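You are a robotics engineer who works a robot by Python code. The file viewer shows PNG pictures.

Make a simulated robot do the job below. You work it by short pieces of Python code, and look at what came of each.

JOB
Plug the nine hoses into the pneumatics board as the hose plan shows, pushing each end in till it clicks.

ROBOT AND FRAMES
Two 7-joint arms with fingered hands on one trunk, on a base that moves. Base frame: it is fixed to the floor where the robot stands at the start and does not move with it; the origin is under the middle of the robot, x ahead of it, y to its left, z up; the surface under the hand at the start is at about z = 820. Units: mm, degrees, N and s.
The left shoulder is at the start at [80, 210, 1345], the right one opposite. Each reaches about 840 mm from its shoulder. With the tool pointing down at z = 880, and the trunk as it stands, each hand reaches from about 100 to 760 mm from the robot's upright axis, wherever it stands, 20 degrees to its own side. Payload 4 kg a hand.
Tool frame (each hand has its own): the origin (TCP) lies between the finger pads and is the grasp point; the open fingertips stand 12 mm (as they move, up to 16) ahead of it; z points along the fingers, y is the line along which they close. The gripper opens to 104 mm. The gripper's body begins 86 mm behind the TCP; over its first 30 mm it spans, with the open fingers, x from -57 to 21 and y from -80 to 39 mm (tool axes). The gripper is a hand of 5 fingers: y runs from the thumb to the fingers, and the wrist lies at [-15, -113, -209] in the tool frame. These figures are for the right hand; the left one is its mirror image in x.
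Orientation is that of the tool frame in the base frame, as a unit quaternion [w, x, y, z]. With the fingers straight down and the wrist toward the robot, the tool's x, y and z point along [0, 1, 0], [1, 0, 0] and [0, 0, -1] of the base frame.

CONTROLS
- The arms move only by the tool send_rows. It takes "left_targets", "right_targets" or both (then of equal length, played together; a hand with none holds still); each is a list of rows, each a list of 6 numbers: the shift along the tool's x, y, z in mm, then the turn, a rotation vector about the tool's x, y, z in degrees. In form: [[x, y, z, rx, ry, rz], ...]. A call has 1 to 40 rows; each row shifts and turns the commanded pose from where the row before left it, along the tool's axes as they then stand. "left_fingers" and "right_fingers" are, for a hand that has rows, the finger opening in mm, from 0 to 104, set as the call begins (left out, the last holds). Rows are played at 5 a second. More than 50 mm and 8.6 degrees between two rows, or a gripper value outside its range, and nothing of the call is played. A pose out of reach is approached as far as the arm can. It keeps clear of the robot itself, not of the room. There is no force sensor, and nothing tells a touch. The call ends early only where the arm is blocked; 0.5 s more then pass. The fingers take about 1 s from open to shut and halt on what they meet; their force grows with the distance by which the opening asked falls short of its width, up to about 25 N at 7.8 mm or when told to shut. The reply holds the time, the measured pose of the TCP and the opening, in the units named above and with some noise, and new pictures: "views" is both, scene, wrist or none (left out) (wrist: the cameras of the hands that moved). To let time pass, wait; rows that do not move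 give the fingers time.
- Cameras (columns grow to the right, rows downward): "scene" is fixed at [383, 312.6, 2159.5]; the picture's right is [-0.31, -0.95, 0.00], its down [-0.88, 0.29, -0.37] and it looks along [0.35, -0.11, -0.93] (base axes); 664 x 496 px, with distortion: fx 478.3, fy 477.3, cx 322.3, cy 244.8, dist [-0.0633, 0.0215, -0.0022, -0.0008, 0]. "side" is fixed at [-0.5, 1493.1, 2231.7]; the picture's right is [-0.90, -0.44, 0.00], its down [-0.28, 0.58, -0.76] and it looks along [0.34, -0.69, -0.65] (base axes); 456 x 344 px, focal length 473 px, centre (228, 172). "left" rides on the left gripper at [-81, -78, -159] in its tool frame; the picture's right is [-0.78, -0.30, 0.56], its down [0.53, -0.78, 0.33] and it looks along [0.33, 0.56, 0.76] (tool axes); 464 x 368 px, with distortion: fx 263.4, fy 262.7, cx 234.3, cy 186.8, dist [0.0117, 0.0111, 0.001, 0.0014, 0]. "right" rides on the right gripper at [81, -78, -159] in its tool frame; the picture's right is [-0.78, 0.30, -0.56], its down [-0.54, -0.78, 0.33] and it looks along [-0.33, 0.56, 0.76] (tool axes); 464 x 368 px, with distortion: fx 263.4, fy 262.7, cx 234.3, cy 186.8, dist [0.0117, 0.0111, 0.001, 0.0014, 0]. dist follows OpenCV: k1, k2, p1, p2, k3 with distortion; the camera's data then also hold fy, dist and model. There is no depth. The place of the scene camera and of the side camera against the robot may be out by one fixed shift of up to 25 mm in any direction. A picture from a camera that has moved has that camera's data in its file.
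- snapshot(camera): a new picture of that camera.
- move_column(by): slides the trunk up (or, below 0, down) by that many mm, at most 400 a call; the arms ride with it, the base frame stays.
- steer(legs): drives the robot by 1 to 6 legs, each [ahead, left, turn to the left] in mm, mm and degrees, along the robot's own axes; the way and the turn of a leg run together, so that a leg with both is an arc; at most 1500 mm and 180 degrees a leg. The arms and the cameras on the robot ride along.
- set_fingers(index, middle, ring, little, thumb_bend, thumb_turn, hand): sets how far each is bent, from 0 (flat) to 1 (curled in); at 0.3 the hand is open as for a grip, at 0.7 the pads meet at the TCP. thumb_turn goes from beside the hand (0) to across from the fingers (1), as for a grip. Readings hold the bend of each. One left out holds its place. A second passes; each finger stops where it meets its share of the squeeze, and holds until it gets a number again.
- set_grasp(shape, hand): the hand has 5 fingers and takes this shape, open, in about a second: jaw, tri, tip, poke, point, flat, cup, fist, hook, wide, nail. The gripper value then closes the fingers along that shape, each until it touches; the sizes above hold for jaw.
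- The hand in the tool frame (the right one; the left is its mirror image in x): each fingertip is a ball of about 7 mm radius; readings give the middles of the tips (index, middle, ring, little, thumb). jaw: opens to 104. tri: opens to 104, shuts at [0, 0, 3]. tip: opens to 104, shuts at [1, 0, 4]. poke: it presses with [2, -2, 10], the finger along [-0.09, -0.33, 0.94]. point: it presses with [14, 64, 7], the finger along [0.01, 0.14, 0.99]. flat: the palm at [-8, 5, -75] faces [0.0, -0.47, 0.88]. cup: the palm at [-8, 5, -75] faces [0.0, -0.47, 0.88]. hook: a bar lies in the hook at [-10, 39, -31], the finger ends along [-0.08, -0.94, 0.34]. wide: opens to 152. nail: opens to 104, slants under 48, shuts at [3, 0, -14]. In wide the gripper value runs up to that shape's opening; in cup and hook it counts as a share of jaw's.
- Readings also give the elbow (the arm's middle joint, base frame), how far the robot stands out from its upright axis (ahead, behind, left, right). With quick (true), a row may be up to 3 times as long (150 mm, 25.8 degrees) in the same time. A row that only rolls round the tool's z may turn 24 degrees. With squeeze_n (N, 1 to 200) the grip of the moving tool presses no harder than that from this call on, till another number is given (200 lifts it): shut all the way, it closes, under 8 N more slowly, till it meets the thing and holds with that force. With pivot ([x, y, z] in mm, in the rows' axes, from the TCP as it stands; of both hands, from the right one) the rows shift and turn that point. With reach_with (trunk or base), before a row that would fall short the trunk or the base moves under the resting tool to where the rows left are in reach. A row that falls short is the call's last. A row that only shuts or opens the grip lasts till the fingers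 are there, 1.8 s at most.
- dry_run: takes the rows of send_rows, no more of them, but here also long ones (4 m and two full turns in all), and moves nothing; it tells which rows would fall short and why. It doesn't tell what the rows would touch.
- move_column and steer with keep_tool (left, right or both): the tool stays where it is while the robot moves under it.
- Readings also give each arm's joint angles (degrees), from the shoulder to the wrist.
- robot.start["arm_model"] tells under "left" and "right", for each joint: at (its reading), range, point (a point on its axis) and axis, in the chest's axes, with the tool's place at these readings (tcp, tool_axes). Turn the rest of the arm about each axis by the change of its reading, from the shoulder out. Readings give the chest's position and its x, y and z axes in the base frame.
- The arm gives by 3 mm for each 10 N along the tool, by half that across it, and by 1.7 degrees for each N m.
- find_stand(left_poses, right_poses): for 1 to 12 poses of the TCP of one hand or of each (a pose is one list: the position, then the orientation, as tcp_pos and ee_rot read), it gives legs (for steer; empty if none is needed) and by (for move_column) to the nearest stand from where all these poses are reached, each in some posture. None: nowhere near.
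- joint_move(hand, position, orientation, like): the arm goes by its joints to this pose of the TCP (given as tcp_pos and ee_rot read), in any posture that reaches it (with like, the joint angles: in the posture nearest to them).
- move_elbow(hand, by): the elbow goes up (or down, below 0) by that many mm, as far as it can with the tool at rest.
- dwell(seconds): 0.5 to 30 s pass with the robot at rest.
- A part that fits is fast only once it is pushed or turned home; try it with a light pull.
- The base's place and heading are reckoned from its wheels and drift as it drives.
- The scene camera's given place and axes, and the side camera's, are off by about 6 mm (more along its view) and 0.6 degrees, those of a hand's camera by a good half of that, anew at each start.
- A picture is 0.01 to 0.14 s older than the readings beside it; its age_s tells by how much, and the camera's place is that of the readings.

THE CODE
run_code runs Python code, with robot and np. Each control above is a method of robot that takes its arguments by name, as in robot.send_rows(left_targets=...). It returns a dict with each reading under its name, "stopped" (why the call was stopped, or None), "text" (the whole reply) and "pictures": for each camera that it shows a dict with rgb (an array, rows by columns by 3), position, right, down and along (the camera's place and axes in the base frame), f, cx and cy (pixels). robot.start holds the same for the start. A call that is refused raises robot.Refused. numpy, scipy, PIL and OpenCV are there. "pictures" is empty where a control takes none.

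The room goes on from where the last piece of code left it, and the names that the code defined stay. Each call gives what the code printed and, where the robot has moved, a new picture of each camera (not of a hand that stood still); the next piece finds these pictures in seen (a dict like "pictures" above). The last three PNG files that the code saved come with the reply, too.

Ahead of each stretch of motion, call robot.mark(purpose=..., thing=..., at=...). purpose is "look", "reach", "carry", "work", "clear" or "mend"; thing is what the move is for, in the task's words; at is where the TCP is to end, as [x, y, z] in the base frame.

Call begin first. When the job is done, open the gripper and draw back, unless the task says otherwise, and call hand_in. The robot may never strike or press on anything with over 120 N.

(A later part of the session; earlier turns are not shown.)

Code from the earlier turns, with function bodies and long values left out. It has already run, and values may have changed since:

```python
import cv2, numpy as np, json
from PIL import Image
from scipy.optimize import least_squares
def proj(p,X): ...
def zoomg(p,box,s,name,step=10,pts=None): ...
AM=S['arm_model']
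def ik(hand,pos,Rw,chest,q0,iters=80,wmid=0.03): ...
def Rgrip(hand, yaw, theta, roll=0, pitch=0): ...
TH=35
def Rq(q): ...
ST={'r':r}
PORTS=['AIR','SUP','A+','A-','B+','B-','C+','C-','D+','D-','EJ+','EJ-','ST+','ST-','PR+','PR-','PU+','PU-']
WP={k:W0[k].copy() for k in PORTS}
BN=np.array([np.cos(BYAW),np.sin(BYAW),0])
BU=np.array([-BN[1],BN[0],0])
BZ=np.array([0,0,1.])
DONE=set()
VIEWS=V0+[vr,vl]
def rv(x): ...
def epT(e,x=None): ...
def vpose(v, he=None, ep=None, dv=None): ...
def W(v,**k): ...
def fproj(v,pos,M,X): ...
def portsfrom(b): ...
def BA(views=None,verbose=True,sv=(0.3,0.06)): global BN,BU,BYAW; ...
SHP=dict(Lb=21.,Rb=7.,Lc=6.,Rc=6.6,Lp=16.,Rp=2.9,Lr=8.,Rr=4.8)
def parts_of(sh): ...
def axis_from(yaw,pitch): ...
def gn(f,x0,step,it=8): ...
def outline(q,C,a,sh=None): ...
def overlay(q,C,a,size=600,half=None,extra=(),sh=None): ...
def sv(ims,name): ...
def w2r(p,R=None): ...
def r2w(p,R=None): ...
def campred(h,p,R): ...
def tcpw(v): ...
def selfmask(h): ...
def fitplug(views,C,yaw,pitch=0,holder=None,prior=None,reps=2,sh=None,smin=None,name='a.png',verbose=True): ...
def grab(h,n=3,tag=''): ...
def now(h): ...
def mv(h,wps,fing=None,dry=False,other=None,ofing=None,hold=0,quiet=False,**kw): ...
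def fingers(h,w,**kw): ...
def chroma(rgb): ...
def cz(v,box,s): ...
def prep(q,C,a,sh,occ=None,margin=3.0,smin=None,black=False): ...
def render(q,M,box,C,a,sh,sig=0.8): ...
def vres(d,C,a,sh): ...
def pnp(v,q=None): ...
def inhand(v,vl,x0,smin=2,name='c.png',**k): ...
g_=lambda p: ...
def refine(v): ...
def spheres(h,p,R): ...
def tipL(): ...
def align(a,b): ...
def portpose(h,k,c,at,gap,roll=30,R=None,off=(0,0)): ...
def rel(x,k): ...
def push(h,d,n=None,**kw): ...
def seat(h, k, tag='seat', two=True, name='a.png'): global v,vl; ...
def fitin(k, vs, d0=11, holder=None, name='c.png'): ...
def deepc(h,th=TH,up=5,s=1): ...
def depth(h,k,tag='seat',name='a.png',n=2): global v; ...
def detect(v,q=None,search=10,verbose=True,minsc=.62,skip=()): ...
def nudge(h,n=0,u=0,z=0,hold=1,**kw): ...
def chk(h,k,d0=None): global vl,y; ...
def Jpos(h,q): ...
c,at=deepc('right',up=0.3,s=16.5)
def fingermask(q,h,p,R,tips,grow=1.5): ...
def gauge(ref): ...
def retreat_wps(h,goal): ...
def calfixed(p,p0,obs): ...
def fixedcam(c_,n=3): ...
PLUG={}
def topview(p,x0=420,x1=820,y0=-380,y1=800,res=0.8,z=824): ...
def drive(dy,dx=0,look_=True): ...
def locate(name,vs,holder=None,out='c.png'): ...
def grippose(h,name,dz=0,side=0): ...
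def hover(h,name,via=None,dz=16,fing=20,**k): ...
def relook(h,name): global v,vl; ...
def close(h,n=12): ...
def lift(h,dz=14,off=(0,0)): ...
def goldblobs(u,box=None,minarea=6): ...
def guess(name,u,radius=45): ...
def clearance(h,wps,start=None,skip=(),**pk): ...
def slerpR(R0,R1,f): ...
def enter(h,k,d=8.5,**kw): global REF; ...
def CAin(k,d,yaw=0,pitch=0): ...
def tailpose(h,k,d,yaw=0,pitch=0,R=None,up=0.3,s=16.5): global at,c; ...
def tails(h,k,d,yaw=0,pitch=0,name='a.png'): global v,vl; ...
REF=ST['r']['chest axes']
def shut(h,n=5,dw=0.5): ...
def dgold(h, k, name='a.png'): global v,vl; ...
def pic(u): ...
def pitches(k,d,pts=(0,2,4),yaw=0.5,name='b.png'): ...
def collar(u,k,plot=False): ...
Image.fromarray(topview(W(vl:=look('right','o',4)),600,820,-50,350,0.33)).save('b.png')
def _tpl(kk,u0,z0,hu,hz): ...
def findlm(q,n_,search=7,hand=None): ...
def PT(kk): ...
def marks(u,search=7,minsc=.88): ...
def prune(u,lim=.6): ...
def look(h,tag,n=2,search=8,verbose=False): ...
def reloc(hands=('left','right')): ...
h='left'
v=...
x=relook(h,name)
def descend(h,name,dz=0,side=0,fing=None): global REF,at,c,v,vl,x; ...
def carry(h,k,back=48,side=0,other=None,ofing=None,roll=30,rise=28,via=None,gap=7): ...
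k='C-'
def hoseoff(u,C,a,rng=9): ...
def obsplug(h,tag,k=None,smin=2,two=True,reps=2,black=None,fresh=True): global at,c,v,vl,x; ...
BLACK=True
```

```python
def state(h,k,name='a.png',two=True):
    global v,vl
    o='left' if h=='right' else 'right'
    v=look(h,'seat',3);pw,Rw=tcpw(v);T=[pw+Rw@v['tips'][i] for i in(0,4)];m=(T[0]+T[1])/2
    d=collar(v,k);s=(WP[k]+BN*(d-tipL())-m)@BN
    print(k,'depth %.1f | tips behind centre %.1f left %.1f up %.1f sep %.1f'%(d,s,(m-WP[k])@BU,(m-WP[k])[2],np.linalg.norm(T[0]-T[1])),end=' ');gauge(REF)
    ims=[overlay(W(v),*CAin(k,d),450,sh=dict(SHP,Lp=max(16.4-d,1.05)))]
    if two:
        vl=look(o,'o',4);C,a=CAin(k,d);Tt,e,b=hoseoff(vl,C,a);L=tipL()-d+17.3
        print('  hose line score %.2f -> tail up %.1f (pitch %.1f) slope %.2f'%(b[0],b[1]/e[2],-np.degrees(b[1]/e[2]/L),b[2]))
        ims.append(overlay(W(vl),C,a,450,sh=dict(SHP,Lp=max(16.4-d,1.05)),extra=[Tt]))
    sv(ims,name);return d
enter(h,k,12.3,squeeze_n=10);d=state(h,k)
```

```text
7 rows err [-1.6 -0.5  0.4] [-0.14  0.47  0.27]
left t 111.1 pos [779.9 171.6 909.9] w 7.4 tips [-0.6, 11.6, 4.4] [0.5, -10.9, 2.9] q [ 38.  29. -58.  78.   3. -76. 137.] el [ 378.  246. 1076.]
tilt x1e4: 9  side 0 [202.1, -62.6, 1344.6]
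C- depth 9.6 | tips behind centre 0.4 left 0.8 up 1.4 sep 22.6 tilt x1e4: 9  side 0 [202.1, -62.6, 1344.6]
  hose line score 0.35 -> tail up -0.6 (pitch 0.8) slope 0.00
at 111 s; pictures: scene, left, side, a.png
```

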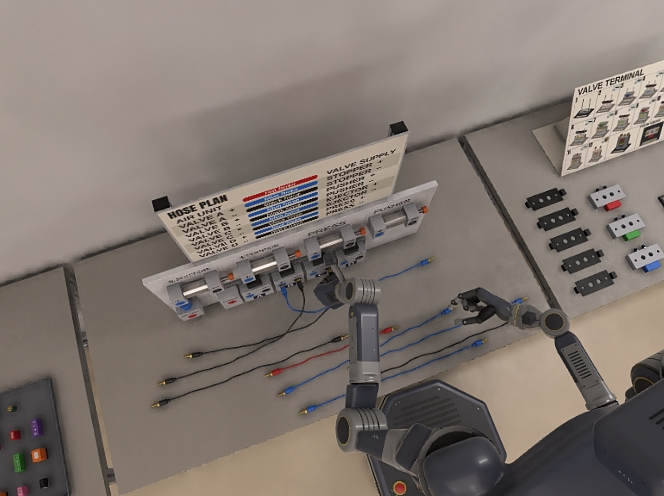

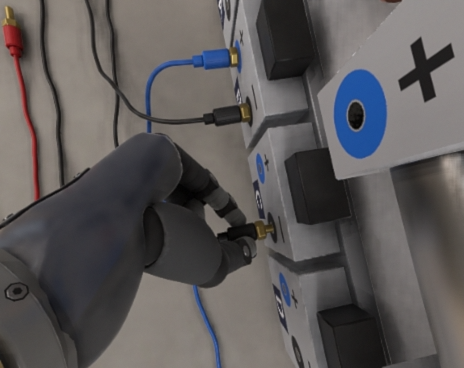

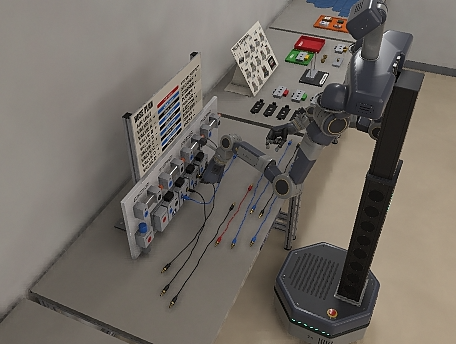

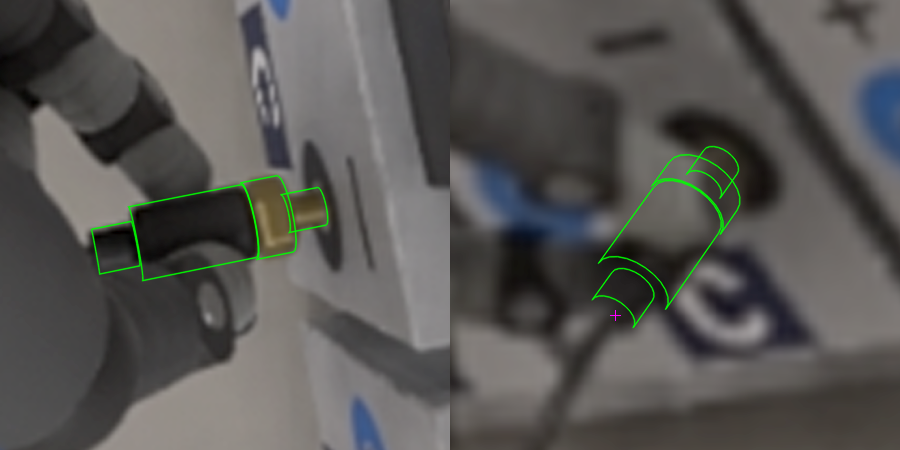

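```python
def lag(): return (ST['r']['chest axes'][0][2]-REF[0][2])*1e4/2.9
def totail(h,k,d,pitch=2.2,yaw=0,s=16.3,fing=17):
    p,R=tailpose(h,k,d,yaw,pitch,s=s,up=0);p=p-BN*max(lag(),0);p0,R0=now(h)
    robot.mark(purpose='work',thing='push hose end home in '+k,at=[float(t) for t in w2r(p+BN*6)])
    mv(h,[(p0-BN*1.5,R0),(p,R)],vmm=6,vdeg=3,ease=False,fing=fing,quiet=True);return tailstate(h,k)
def tailstate(h,k):
    global v,vl,TS
    o='left' if h=='right' else 'right'
    v=look(h,'tail',3);vl=look(o,'o',4);pw,Rw=tcpw(v);T=[pw+Rw@v['tips'][i] for i in(0,4)];m=(T[0]+T[1])/2
    d=collar(v,k);yp=np.array([0.,2.5]);s0=17.3
    for it in range(2):
        C,a=CAin(k,d,*yp);Ta,ea,ba=hoseoff(v,C,a,5);Tb,eb,bb=hoseoff(vl,C,a,5)
        def f(y): C_,a_=CAin(k,d,*y);E=C_-s0*a_;return np.array([(E-Ta)@ea/.3*(ba[0]>.08),(E-Tb)@eb/.5*(bb[0]>.1),y[0]/2,(y[1]-2.5)/1.5])
        yp=least_squares(f,yp).x
    C,a=CAin(k,d,*yp);e=m-C;l=e-a*(e@a);nrm=np.cross(Rw[:,1],a);nrm*=np.sign(nrm[2])
    TS=dict(d=d,yp=yp,m=m,l=l,s=-e@a,nrm=nrm,cl=Rw[:,1])
    print(k,'depth %.1f yaw %.1f pitch %.1f (scores %.2f %.2f) | tips behind %.1f left %.1f up %.1f -> off pinch plane %.1f sep %.1f | vs axis left %.1f up %.1f'%(d,*yp,ba[0],bb[0],-e@a,l@BU,l[2],l@nrm,np.linalg.norm(T[0]-T[1]),(m-WP[k])@BU,(m-WP[k])[2]),end=' ');gauge(REF)
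    sv([overlay(W(u),C,a,450,sh=dict(SHP,Lp=max(16.4-d,1.05)),extra=T+[Tx]) for u,Tx in((v,Ta),(vl,Tb))],'a.png');return d
d=totail(h,k,d)
```

```text
4 rows err [ 3.7 -0.2 -0.7] [ 0.2  -0.05  0.02]
C- depth 9.3 yaw 3.3 pitch 2.8 (scores 0.28 0.18) | tips behind 15.4 left 2.5 up -0.1 -> off pinch plane 1.2 sep 30.8 | vs axis left 0.2 up -2.0 tilt x1e4: 2  side 0 [201.9, -61.4, 1344.6]
at 112 s; pictures: scene, left, side, a.png
```

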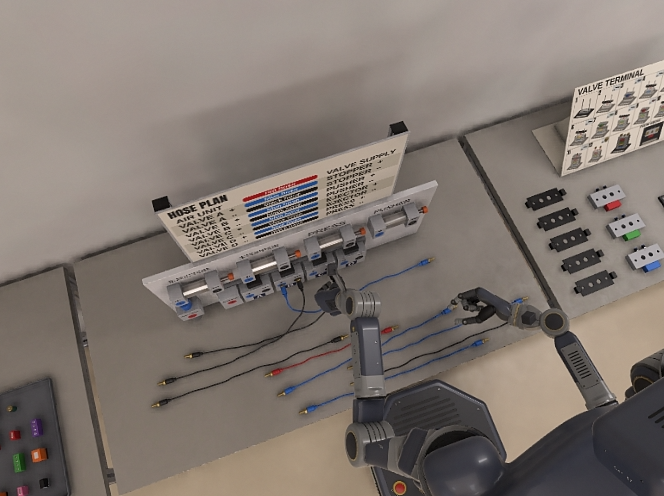

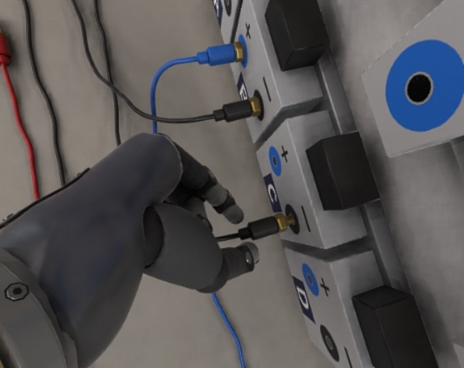

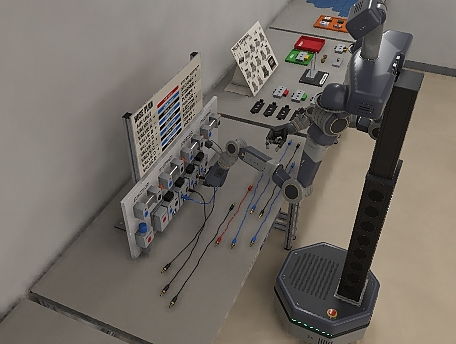

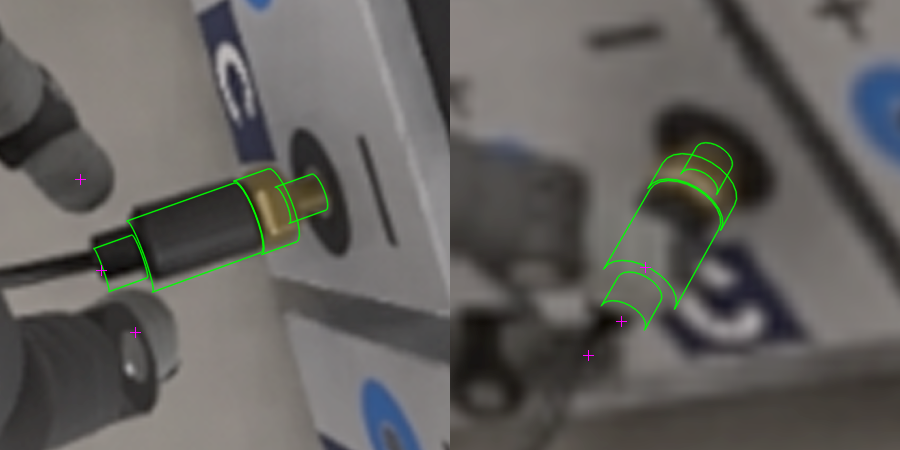

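```python
shut(h,7);d=state(h,k)
```

```text
left t 113.7 pos [763.8 172.1 906.3] w 3.9 tips [-0.9, 9.1, 3.5] [0.2, -9.6, 2.6] q [ 46.  22. -61.  83.  -1. -72. 129.] el [ 348.  234. 1064.]
[0.67, 0.96, 0.98, 0.99, 0.69, 1.0]
C- depth 9.1 | tips behind centre 15.7 left 0.9 up -1.5 sep 18.8 tilt x1e4: 3  side 1 [201.8, -61.5, 1344.6]
  hose line score 0.19 -> tail up 8.9 (pitch -12.4) slope -0.32
at 114 s; pictures: scene, left, side, a.png
```

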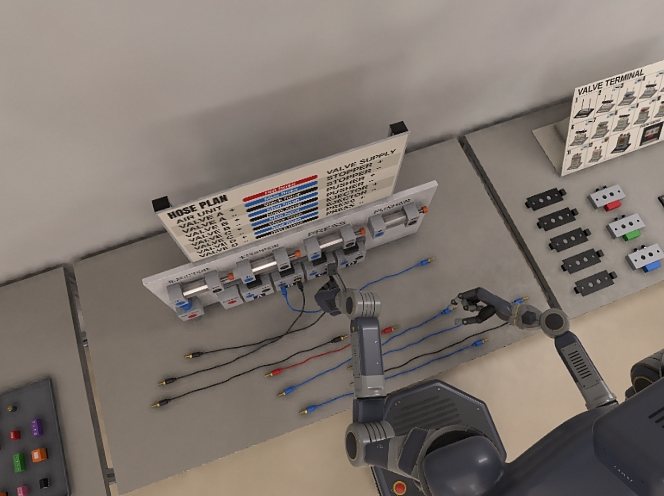

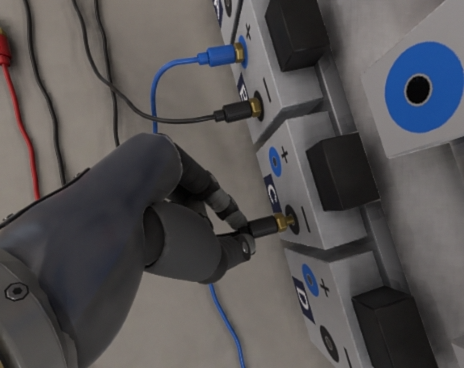

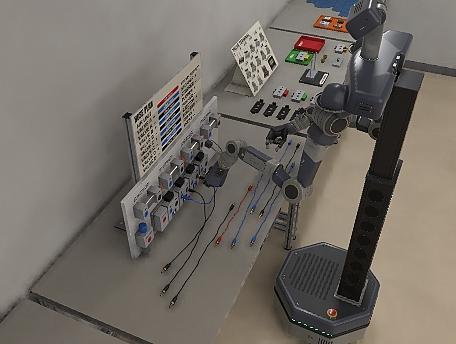

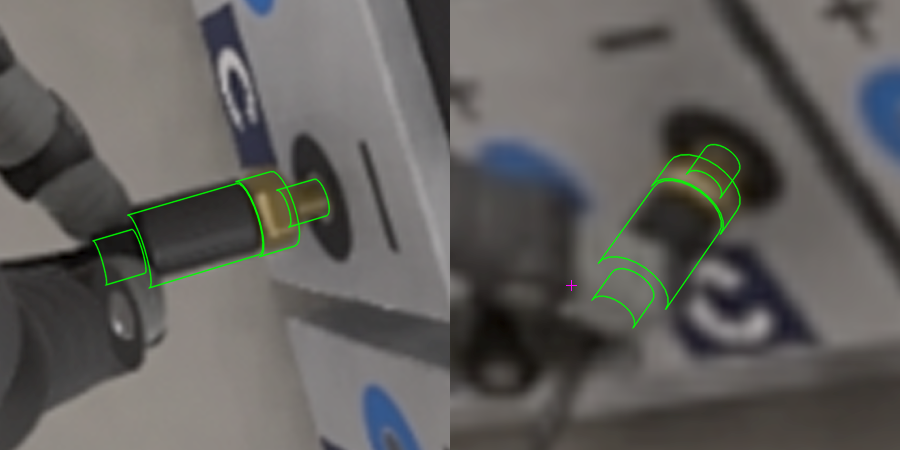

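```python
def seat(h,k,up0=0.2,up1=0.8,left=0.0,cmd=25.0,sq=9):
    pw,Rw=tcpw(v);m=pw+Rw@(v['tips'][0]+v['tips'][4])/2;e=m-WP[k];p0,R0=now(h)
    dcmd=e@BN+tipL()+14+max(lag(),0);n=cmd-dcmd;l=BU*(left-e@BU)+BZ*(up0-e[2]);print('push',round(n,1),'lateral',np.round(l,1))
    mv(h,[(p0+l+BN*min(2.5,n*.2),R0),(p0+l+BN*n+BZ*up1,R0)],vmm=3.6,ease=False,hold=1,squeeze_n=sq,quiet=True);return state(h,k)
d=seat(h,k,left=0.3)
```

```text
push 16.6 lateral [ 0.  -0.6  1.7]
5 rows err [-7.5 -0.   1. ] [-0.1   0.9   0.36]
C- depth 15.4 | tips behind centre 14.3 left 1.2 up -0.6 sep 17.7 tilt x1e4: 25  side -1 [199.2, -61.2, 1344.6]
  hose line score 0.19 -> tail up 1.7 (pitch -2.8) slope 0.06
at 115 s; pictures: scene, left, side, a.png
```

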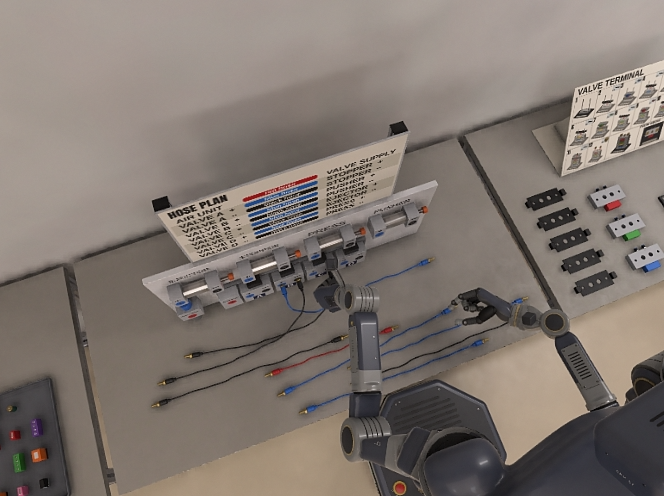

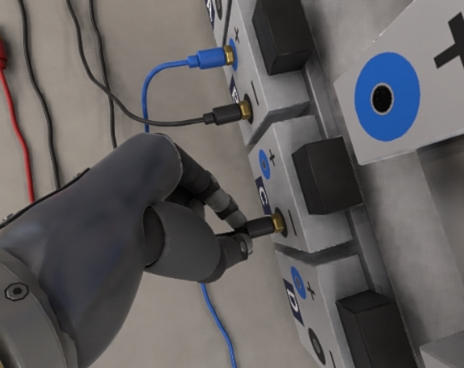

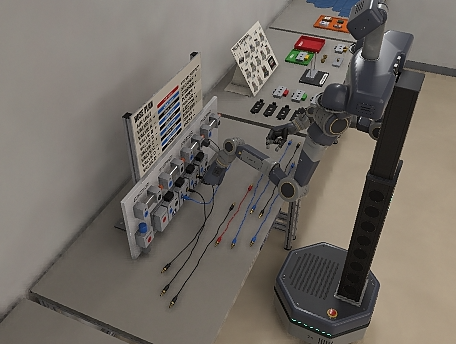

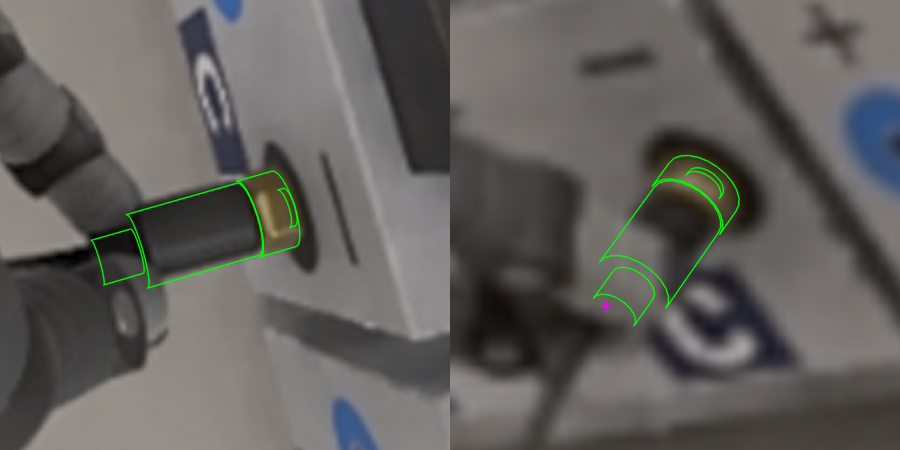

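```python
def pull(h,k,extra=3.5):
    global v
    robot.mark(purpose='work',thing='light pull on hose end in '+k,at=[float(t) for t in w2r(now(h)[0]-BN*3)])
    nudge(h,n=-(max(lag(),0)+extra+0.5),z=-0.8,hold=0,vmm=5,quiet=True);v=look(h,'pull',4);d=collar(v,k);print('after pull',k,d,len(v['obs']),end=' ');gauge(REF)
    sv([overlay(W(v),*CAin(k,15.5),450,sh=dict(SHP,Lp=1.05))],'a.png')
    if d>14.6: DONE.add(k)
    return d
pull(h,k)
from scipy.optimize import minimize
def rod(k1,k2,Lh=470,Lg=60,n=30,init=None):
    A=WP[k1]-BN*35;B=(WP[k2]-BN*35) if isinstance(k2,str) else np.array(k2,float);ds=Lh/n
    t=np.linspace(0,1,n+1)[:,None];P=A+(B-A)*t-BN*np.sin(np.pi*t)*110-BZ*np.sin(np.pi*t)*30+BU*np.sin(np.pi*t)*8
    def E(z):
        P=np.vstack([A+BN*ds,A,z.reshape(-1,3),B]+([B+BN*ds] if isinstance(k2,str) else []));D=np.diff(P,axis=0);l=np.linalg.norm(D,axis=1);K=np.diff(D,axis=0)
        pen=np.maximum(823-P[:,2],0);e=.5*Lg**3*(K**2).sum()/ds**3+ds*P[:,2].sum()+.5*3000*((l-ds)**2).sum()+.5*200*(pen**2).sum()
        gD=3000*((l-ds)/l)[:,None]*D;gK=Lg**3*K/ds**3;gD[1:]+=gK;gD[:-1]-=gK;g=np.zeros_like(P);g[1:]+=gD;g[:-1]-=gD;g[:,2]+=ds-200*pen
        return e,g[2:n+1].ravel()
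    s=minimize(E,P[1:-1].ravel(),jac=True,method='L-BFGS-B',options=dict(maxiter=6000,maxfun=9000,ftol=1e-15));return np.vstack([A,s.x.reshape(-1,3),B])
PAIRS=[('B+','PU+'),('B-','PU-'),('C+','EJ+'),('C-','EJ-'),('A+','ST+'),('A-','ST-'),('D+','PR+'),('D-','PR-'),('AIR','SUP')]
RODS={pr:rod(*pr,Lh=300 if pr[0]=='AIR' else 470) for pr in PAIRS}
im=np.full((760,1400,3),255,np.uint8);f1=lambda P:np.c_[(680-P[:,1])*1.7,(1080-P[:,2])*1.4].round().astype(np.int32);f2=lambda P:np.c_[(680-P[:,1])*1.7,400+(820-P[:,0])*1.4].round().astype(np.int32)
for kk in PORTS:
    for f in(f1,f2): u_=tuple(int(t) for t in f(WP[kk][None])[0]);cv2.circle(im,u_,9,(0,0,0),1)
    cv2.putText(im,kk,tuple(int(t) for t in f1(WP[kk][None])[0]+[-14,-14]),0,.5,(0,0,0),1)
for pr,P in RODS.items():
    for f in(f1,f2): cv2.polylines(im,[f(P)],False,(0,0,255) if '+' in pr[0] else (0,0,0) if '-' in pr[0] else (255,0,0),2)
for z in(820,860,900,940,980,1020): cv2.putText(im,str(z),(2,int((1080-z)*1.4)),0,.45,(0,0,0),1)
for x_ in(800,760,720,680,640,600): cv2.putText(im,str(x_),(2,int(400+(820-x_)*1.4)),0,.45,(0,0,0),1)
Image.fromarray(im).save('b.png')
# check of the model on the two half-laid hoses
q=W(v);im=cv2.resize(g_(v)['rgb'],None,fx=2,fy=2)
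for P in (rod('B+',(757,-100,825)),rod('B-',(655,680,825))): cv2.polylines(im,[np.round(proj(q,P[:14])*2).astype(np.int32)],False,(0,255,0),1)
Image.fromarray(im).save('c.png')
```

```text
3 rows err [10.8  0.3  1.3] [-0.31 -0.67 -0.5 ]
after pull C- 15.3 12 tilt x1e4: -5  side 0 [203.8, -60.7, 1345.5]
at 116 s; pictures: scene, side, a.png, b.png, c.png
```

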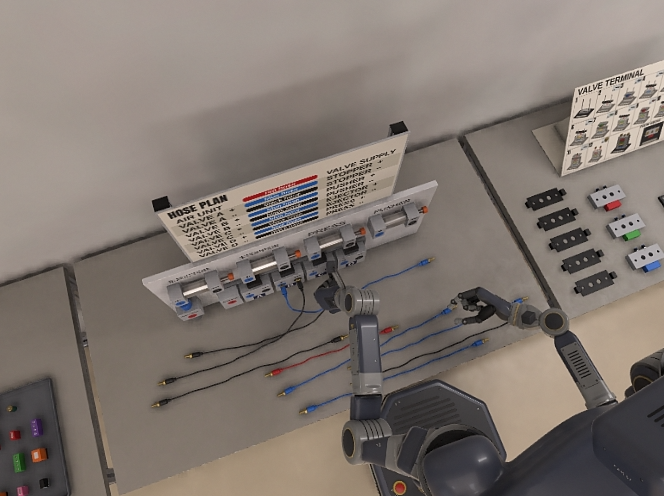

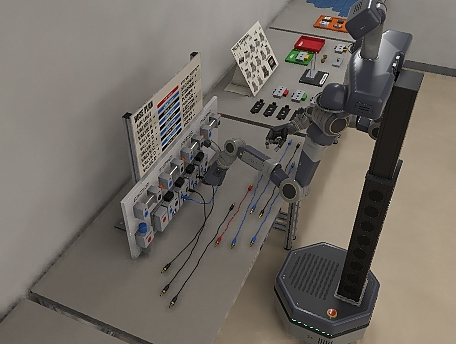

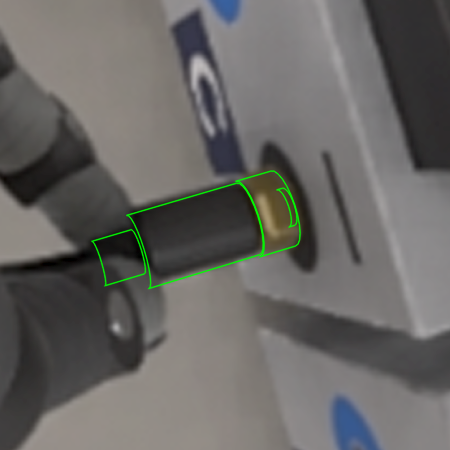

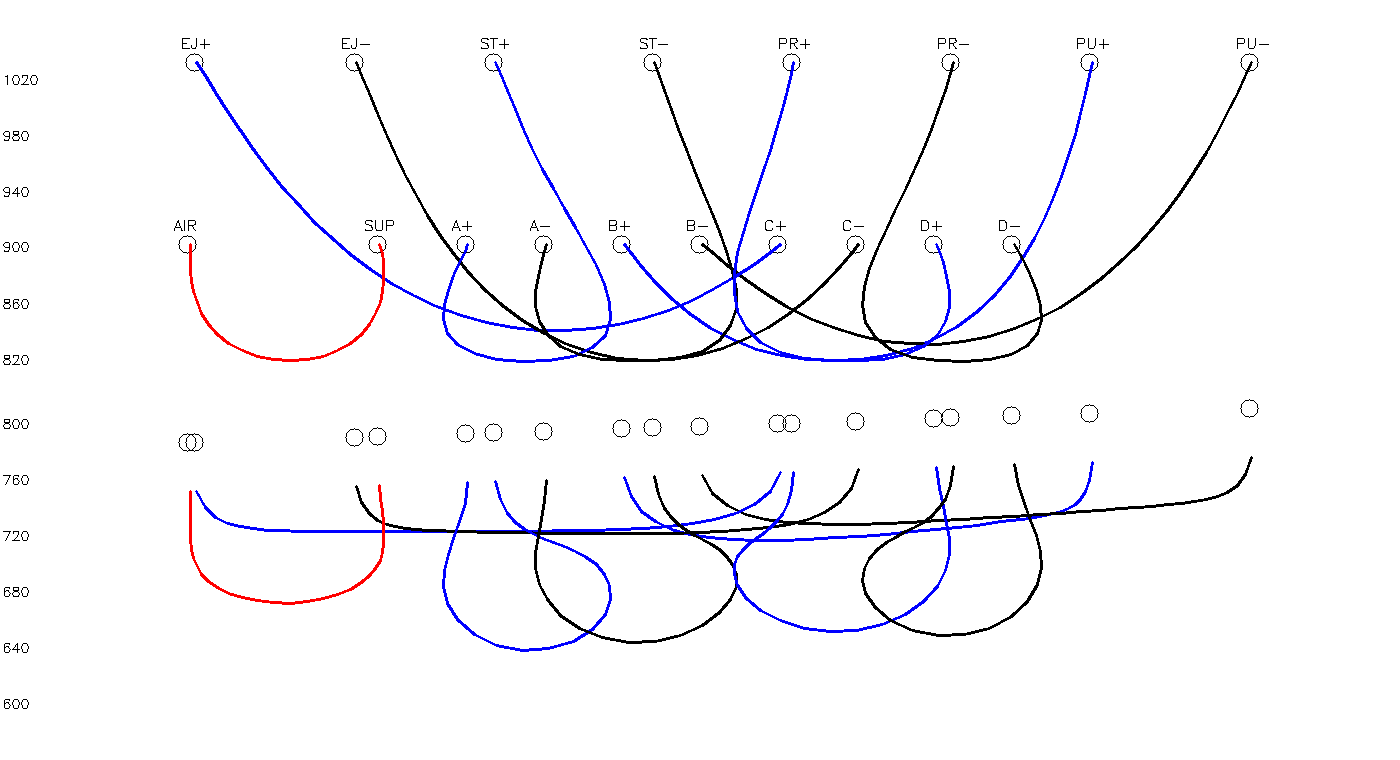

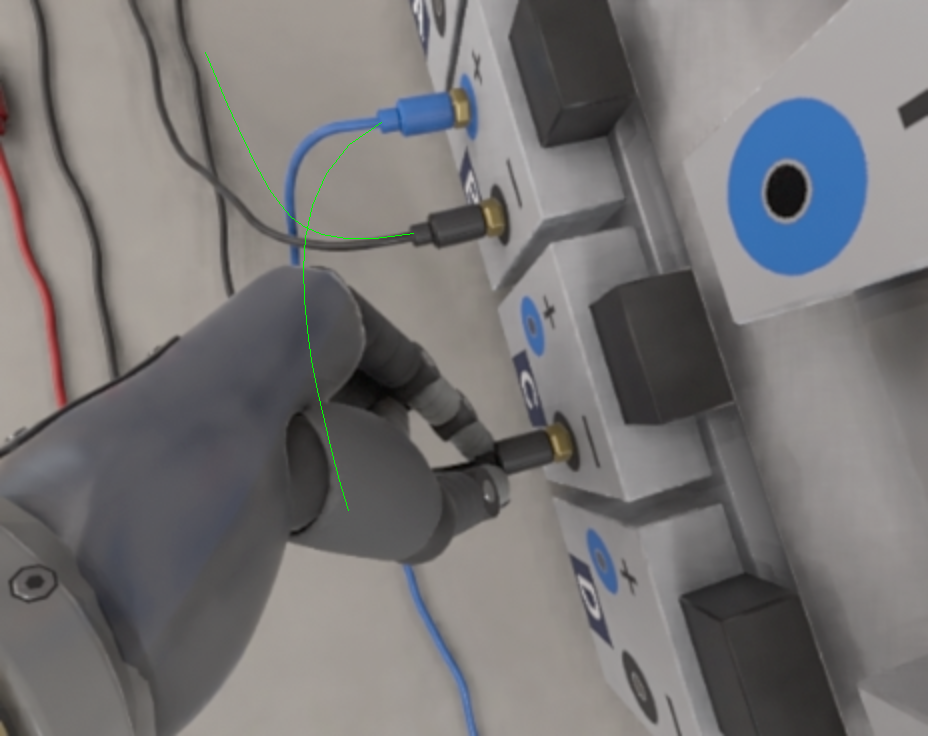

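```python
ps=fixedcam('scene');Image.fromarray(topview(ps,380,900,-420,820,0.9)).save('a.png')
vp=[u for u in VIEWS if u['hand']=='left' and 100<u['t']<104][0]
PLUG['R1']=np.array([758,-107,827,-84.]);locate('R1',[vp],out='b.png')
h='left';name='R1';p,R=grippose(h,name,16)
wps=retreat_wps(h,(p+[-8,20,45],R));wps.insert(2,(np.array([715,80,950.]),slerpR(wps[1][1],R,.55)));wps.append((p,R))
ob=(np.array([590,-235,1030.]),Rgrip('right',90,58))
clearance(h,wps,skip=('C-',));d=mv(h,wps,dry=True,other=[ob])
p2,R2=portpose(h,'PU+',c,at,7);print(ik(h,*w2r(p2,R2),np.array(ST['r']['chest position']),ST['r']['left_joint angles']))
p2,R2=portpose(h,'PU+',c,at,7);print(ik(h,*w2r(p2,R2),np.array(ST['r']['chest position'])+[0,0,130],ST['r']['left_joint angles']));print(ST['r']['trunk travel left (down, up)'])
```

```text
plug [ 759.33 -110.45  826.85  -84.85   -0.05] sd [0.08 0.15 0.14 0.38 0.2 ] rms 9.8
R1 moved by [ 1.3 -3.5 -0.2 -0.9]
clear: board (16.8, 16, 3) table 18 other hand 65 plugs (45.7, 'B-', 0, 2)
17 rows: every row is in reach
(array([-42.00700486,  28.38904963,  27.01337181,  93.81717314, -31.02246614, -93.70730229, 117.54429967]), np.float64(0.03949296571620084), np.float64(0.012360368537974616), array([ 369.55299574,   56.14330681, 1073.79987697]))
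(array([-28.79360897,  17.01297188,   9.21169233,  79.28017697, -23.70017672, -74.91520658, 132.88411171]), np.float64(0.02688881576994559), np.float64(0.016955366873408064), array([ 340.17672572,  111.8985285 , 1183.54985856]))
[-720.0, 120.0]
at 116 s; pictures: scene, side, a.png, b.png
```

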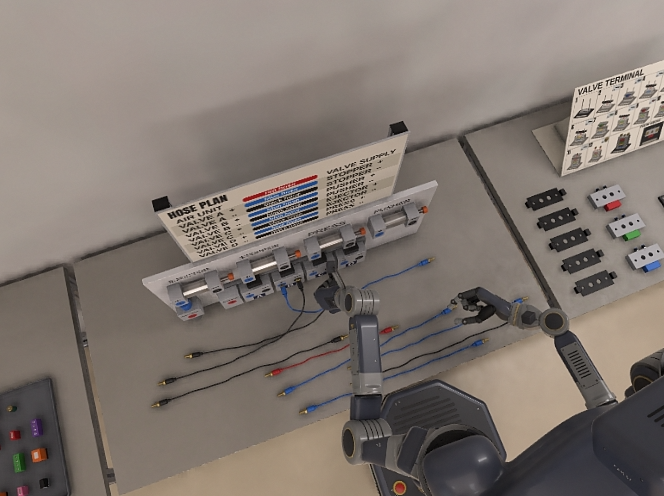

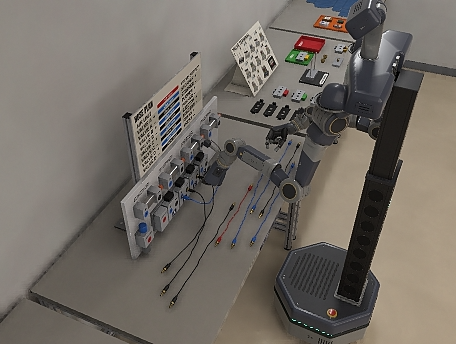

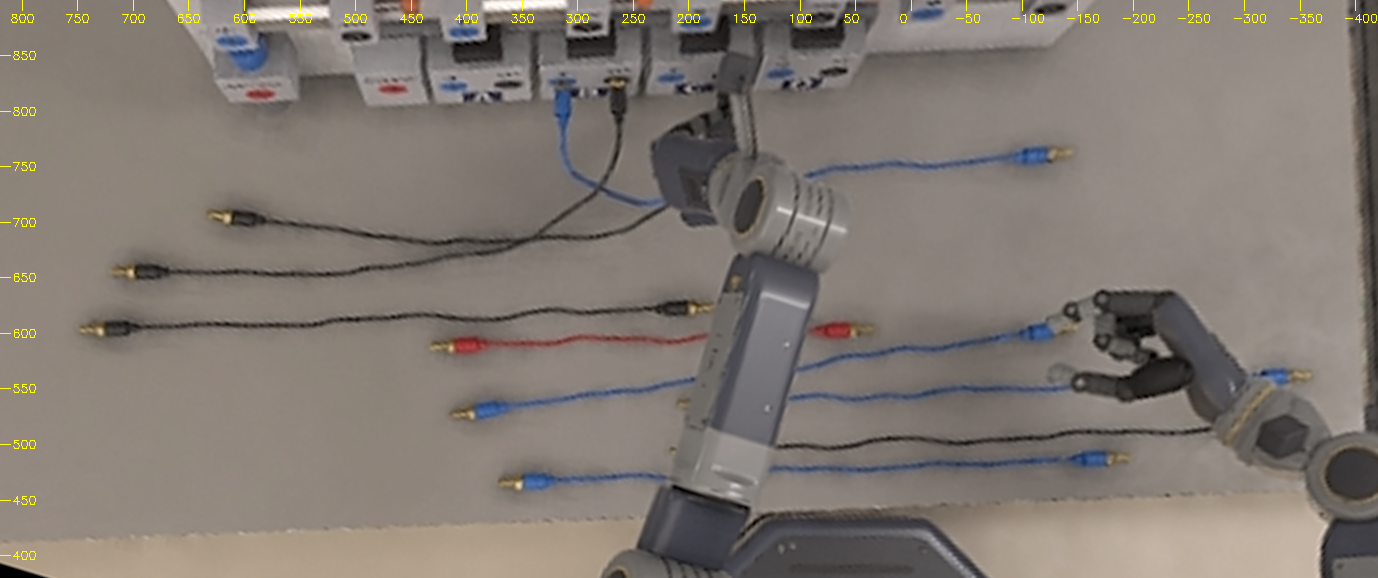

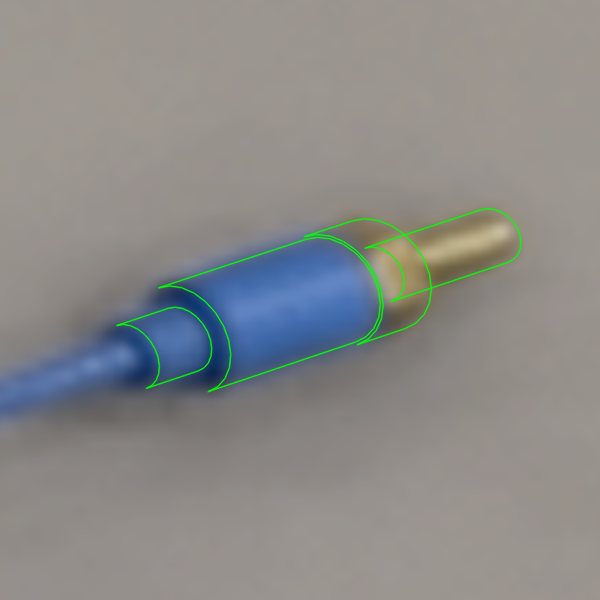

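```python
print(np.array(AM['left']['range']).T)
robot.mark(purpose='reach',thing='free end of the blue hose of valve B +',at=[float(t) for t in w2r(p)])
mv(h,wps,fing=20,other=[ob],squeeze_n=5);x=relook(h,name)
```

```text
[[-107.  -66. -147.    2. -164. -115. -172.]
 [ 107.  124.  147.  147.  164.  115.  172.]]
17 rows err [-2.2 -1.2  1.2] [-0.11  0.64  0.09]
left t 120.0 pos [ 754.9 -114.3  849.6] w 21.6 tips [-0.9, 17.0, 4.9] [-0.5, -18.5, 3.4] q [ 18.  32. -73.  60.  15. -25.  71.] el [ 421.  212. 1088.]
FEW LANDMARKS left []
plug [ 761.47 -111.16  826.97  -85.07   -0.03] sd [0.09 0.05 0.15 0.25 0.19] rms 6.5
R1 moved by [ 2.1 -0.7  0.1 -0.2]
at 120 s; pictures: scene, right, left, side, c.png
```

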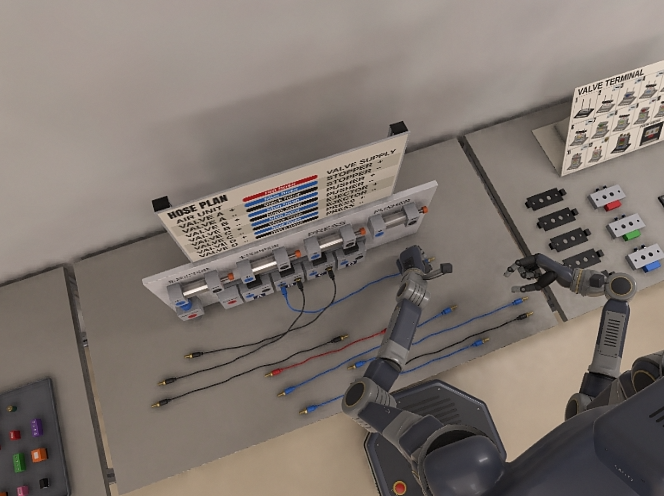

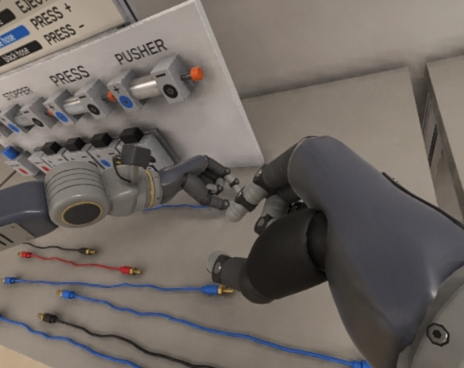

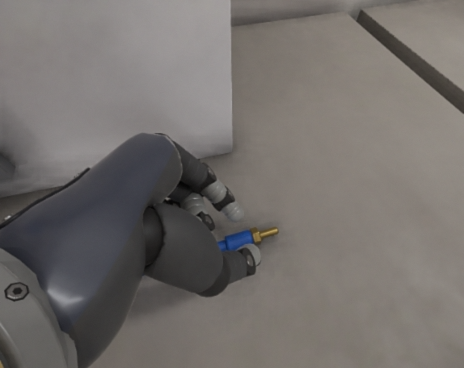

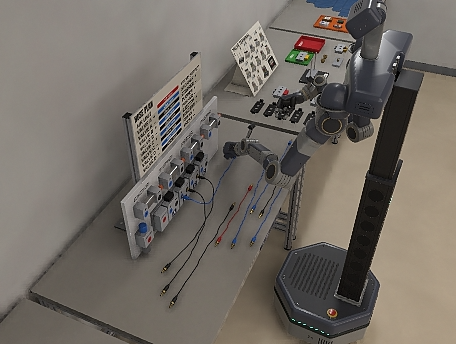

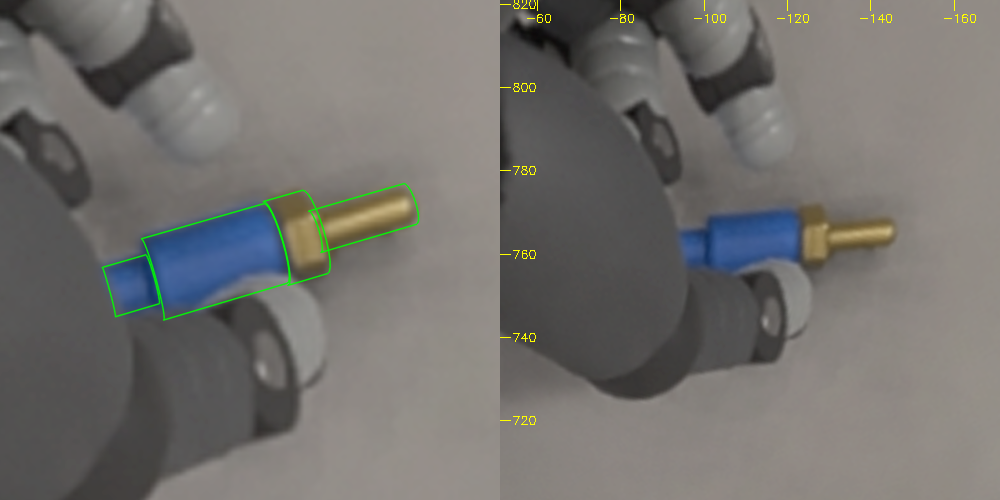

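```python
print([robot.snapshot(camera='left')['pictures']['left']['position'] for i in range(3)])
v=look(h,'hover',6);x_=fitplug([v],x[:3],x[3],holder=[v],prior=lambda x:np.array([x[4]/.2]),name=None);print(now(h)[0])
for u in VIEWS:
    if u['tag'] in('hover','down') and u['t']<30:
        nm='L1';x1=fitplug([u],*( (lambda pw,Rw:((pw+Rw@np.array([0,-.6,6.6]))*[1,1,0]+[0,0,827],np.degrees(np.arctan2(Rw[1,0],Rw[0,0]))))(*tcpw(u)) ),holder=[u],prior=lambda x:np.array([x[4]/.2]),reps=3,name=None);print(u['t'],u['hand'],u['tag'],len(u['obs']),np.round(tcpw(u)[0],1))
```

```text
[array([ 675.7,  -96.9, 1026. ]), array([ 675.7,  -96.9, 1026. ]), array([ 675.7,  -96.9, 1026. ])]
FEW LANDMARKS left []
plug [ 763.13 -111.78  823.4   -85.38    0.01] sd [0.4  0.17 0.81 0.28 0.2 ] rms 6.3
[ 758.87388304 -110.02955848  849.42395835]
at 120 s; pictures: none, as the robot has not moved
```

```python
USE2=False;descend(h,name,-0.5);x_=fitplug([v],x[:3],x[3],holder=[v],prior=lambda x:np.array([x[4]/.2]),name=None)
vl=look('right','o',4);zoomg(g_(vl),(190,165,260,225),9,'a.png',step=0,pts=[proj(W(vl),tcpw(v)[0]+tcpw(v)[1]@v['tips'][i])[0] for i in(0,4)]+[proj(W(vl),x[:3])[0]])
```

```text
3 rows err [-1.5  1.3  0.3] [-0.05 -0.44  0.15]
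left t 121.1 pos [ 757.7 -112.5  832.2] w 21.9 tips [-0.9, 17.0, 4.9] [-0.5, -18.5, 3.4] q [ 16.  31. -71.  55.  14. -21.  71.] el [ 422.  204. 1084.]
tilt x1e4: 3  side 0 [202.9, -62.0, 1344.5]
FEW LANDMARKS left []
tcp [-1.1  0.4 -0. ] z 831.9
plug [ 760.29 -110.26  827.    -85.57   -0.07] sd [0.08 0.04 0.14 0.19 0.19] rms 7.2
in hand [ 1.  -0.7  5.2] theta 35.2 yaw -0.7 below tips 1.9 ahead -0.8 side 0.0 sep 35.5
plug [ 760.23 -110.24  827.13  -85.57   -0.06] sd [0.26 0.1  0.52 0.19 0.19] rms 7.2
at 121 s; pictures: scene, left, side, c.png, a.png
```

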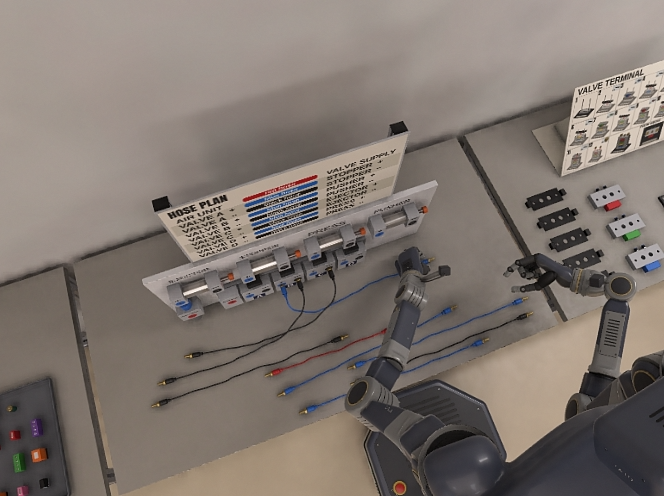

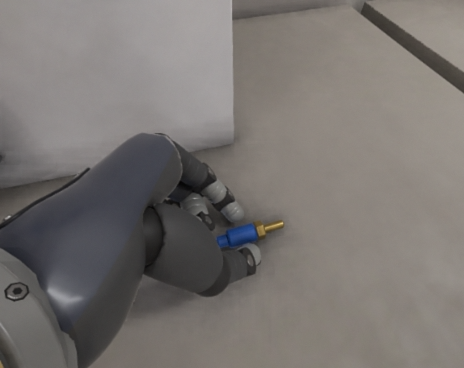

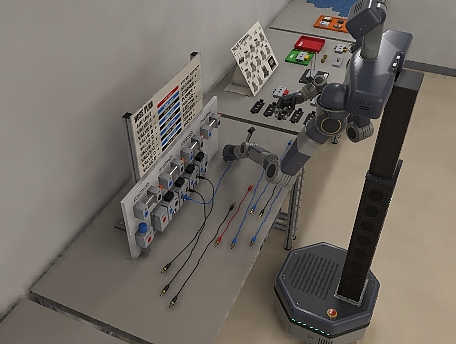

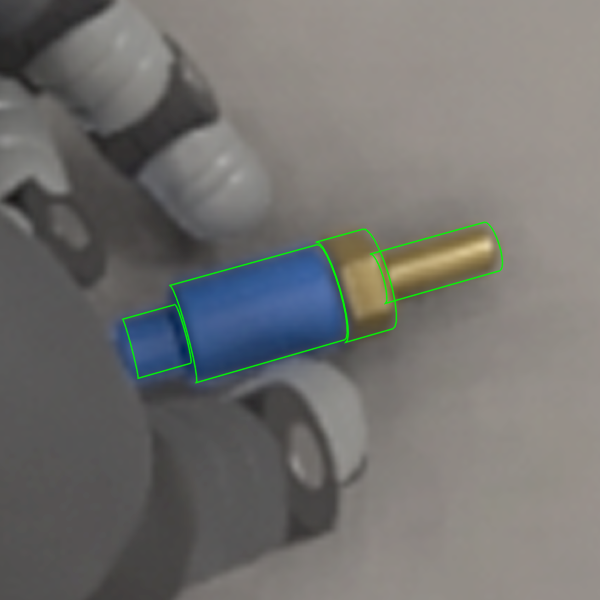

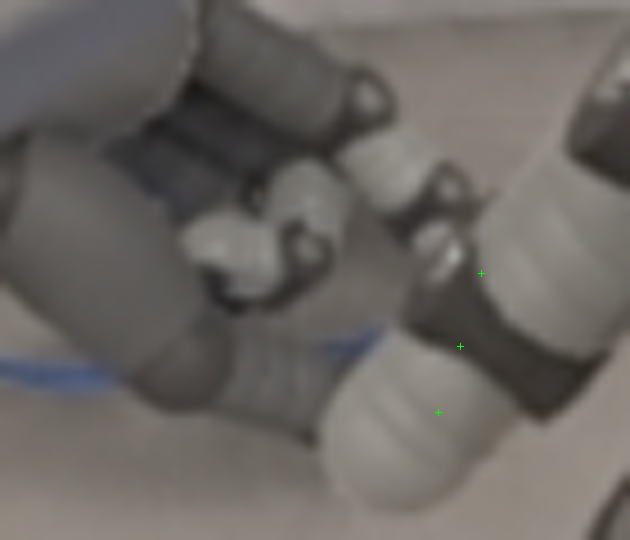

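```python
BLACK=False;k='PU+'
shut(h,5);robot.mark(purpose='carry',thing='blue hose end to pusher +',at=[float(t) for t in w2r(WP[k]-BN*45)])
lift(h,14,off=(-3,2));obsplug(h,'lift',two=False)
p,R=portpose(h,k,c,at,7);p0,R0=now(h)
wps=[(p0+[-10,8,30],slerpR(R0,R,.08)),(np.array([722,-40,960.]),slerpR(R0,R,.45)),(p-BN*42+BU*-12+[0,0,-6],slerpR(R0,R,.88)),(p-BN*18,R),(p,R)]
clearance(h,wps);d=mv(h,wps,dry=True);print(d['text'][:900])
```

```text
left t 122.4 pos [ 757.5 -112.8  832.3] w 6.7 tips [-0.6, 10.6, 4.2] [-2.4, -13.4, 2.9] q [ 16.  31. -71.  55.  14. -21.  71.] el [ 422.  204. 1084.]
[0.65, 0.96, 0.98, 0.99, 0.67, 1.0]
3 rows err [ 0.5  2.4 -0.3] [0.35 0.07 0.15]
left t 123.4 pos [ 755.  -108.4  846. ] w 8.3 tips [-0.8, 12.9, 4.0] [-1.1, -13.0, 2.4] q [ 19.  30. -72.  60.  14. -24.  70.] el [ 413.  209. 1084.]
FEW LANDMARKS left []
plug [ 760.41 -107.46  837.43  -88.56   -0.96] sd [0.47 0.19 0.9  0.45 0.76] rms 6.5
in hand [2.9 1.4 8.6] theta 36.0 yaw -3.7 below tips 6.6 ahead -0.0 side 1.5 sep 25.9
clear: board (20.5, 0, 3) table 22 other hand 127 plugs (154.2, 'C-', 5, 9)
16 rows: every row is in reach
every row is in reach
left fingertips at the last pose, as now bent (base frame): [[768.0, 44.0, 1036.0], [728.0, 47.0, 1081.0], [710.0, 42.0, 1079.0], [697.0, 39.0, 1077.0], [770.0, 22.0, 1049.0]]
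at 123 s; pictures: scene, left, side, c.png
```

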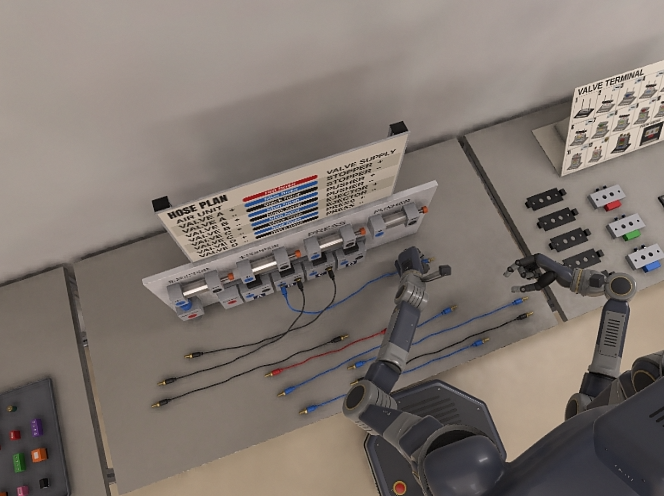

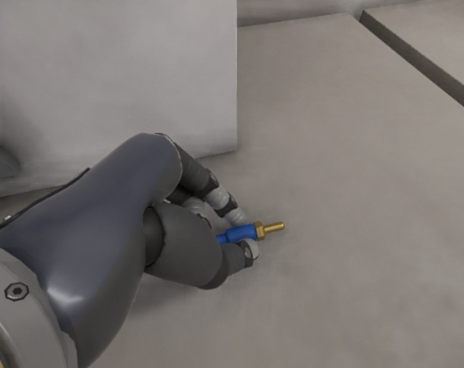

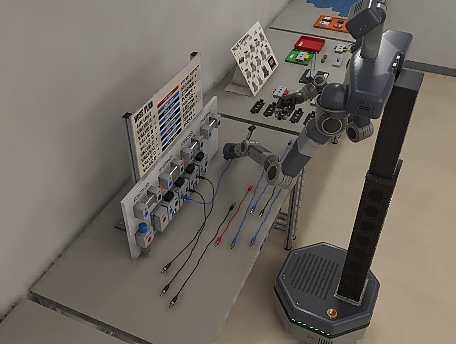

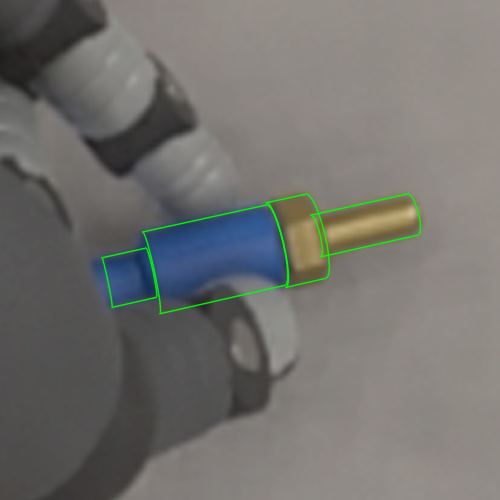

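```python
def obs1(h,tag='lift'):
    global x,c,at,v
    v=look(h,tag);pw,Rw=tcpw(v);a=Rw@at;x0=np.r_[pw+Rw@c,np.degrees(np.arctan2(a[1],a[0])),np.degrees(np.arcsin(a[2]))]
    sg=1 if h=='right' else -1;t=np.radians(TH);dn=Rw@np.array([-sg*np.sin(t),0,np.cos(t)]);m=pw+Rw@(v['tips'][0]+v['tips'][4])/2
    x,c,at=inhand(v,None,x0,smin=2,name=None,prior=lambda x:np.array([((x[:3]-m)@dn-2)/.3,np.degrees(axis_from(*x[3:5])@dn)/.4]))
    sv([overlay(W(v),x[:3],axis_from(*x[3:]),450)],'c.png')
obs1(h)
p,R=portpose(h,k,c,at,7);p0,R0=now(h)
wps=[(p0+[-10,8,30],slerpR(R0,R,.08)),(np.array([722,-40,960.]),slerpR(R0,R,.45)),(p-BN*42+BU*-12+[0,0,-6],slerpR(R0,R,.88)),(p-BN*18,R),(p,R)]
mv(h,wps,vmm=30);obsplug(h,'pre',k,smin=None)
```

```text
FEW LANDMARKS left []
plug [ 758.18 -106.65  841.86  -88.39   -0.32] sd [0.16 0.07 0.28 0.33 0.35] rms 6.6
in hand [ 1.2 -0.7  4.4] theta 35.4 yaw -3.6 below tips 2.2 ahead -1.0 side -0.6 sep 25.9
16 rows err [ 0.2 -1.9  0.3] [ 0.42  0.19 -0.18]
left t 126.9 pos [ 767.7   32.8 1039.4] w 4.9 tips [0.2, 11.2, 5.3] [-0.6, -12.4, 4.7] q [   7.   36.  -40.   89.   -3. -103.  144.] el [ 445.  179. 1095.]
plug [ 769.58   35.95 1036.81    5.96   -2.96] sd [0.12 0.1  0.44 0.31 0.67] rms 9.7
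in hand [ 0.7 -1.2  3.8] theta 36.0 yaw 1.4 below tips -0.4 ahead -1.5 side -0.6 sep 23.6
PU+ tip: depth -8.2 left 0.6 up -0.6 | yaw 3.7 pitch -3.0
at 127 s; pictures: scene, left, side, c.png
```

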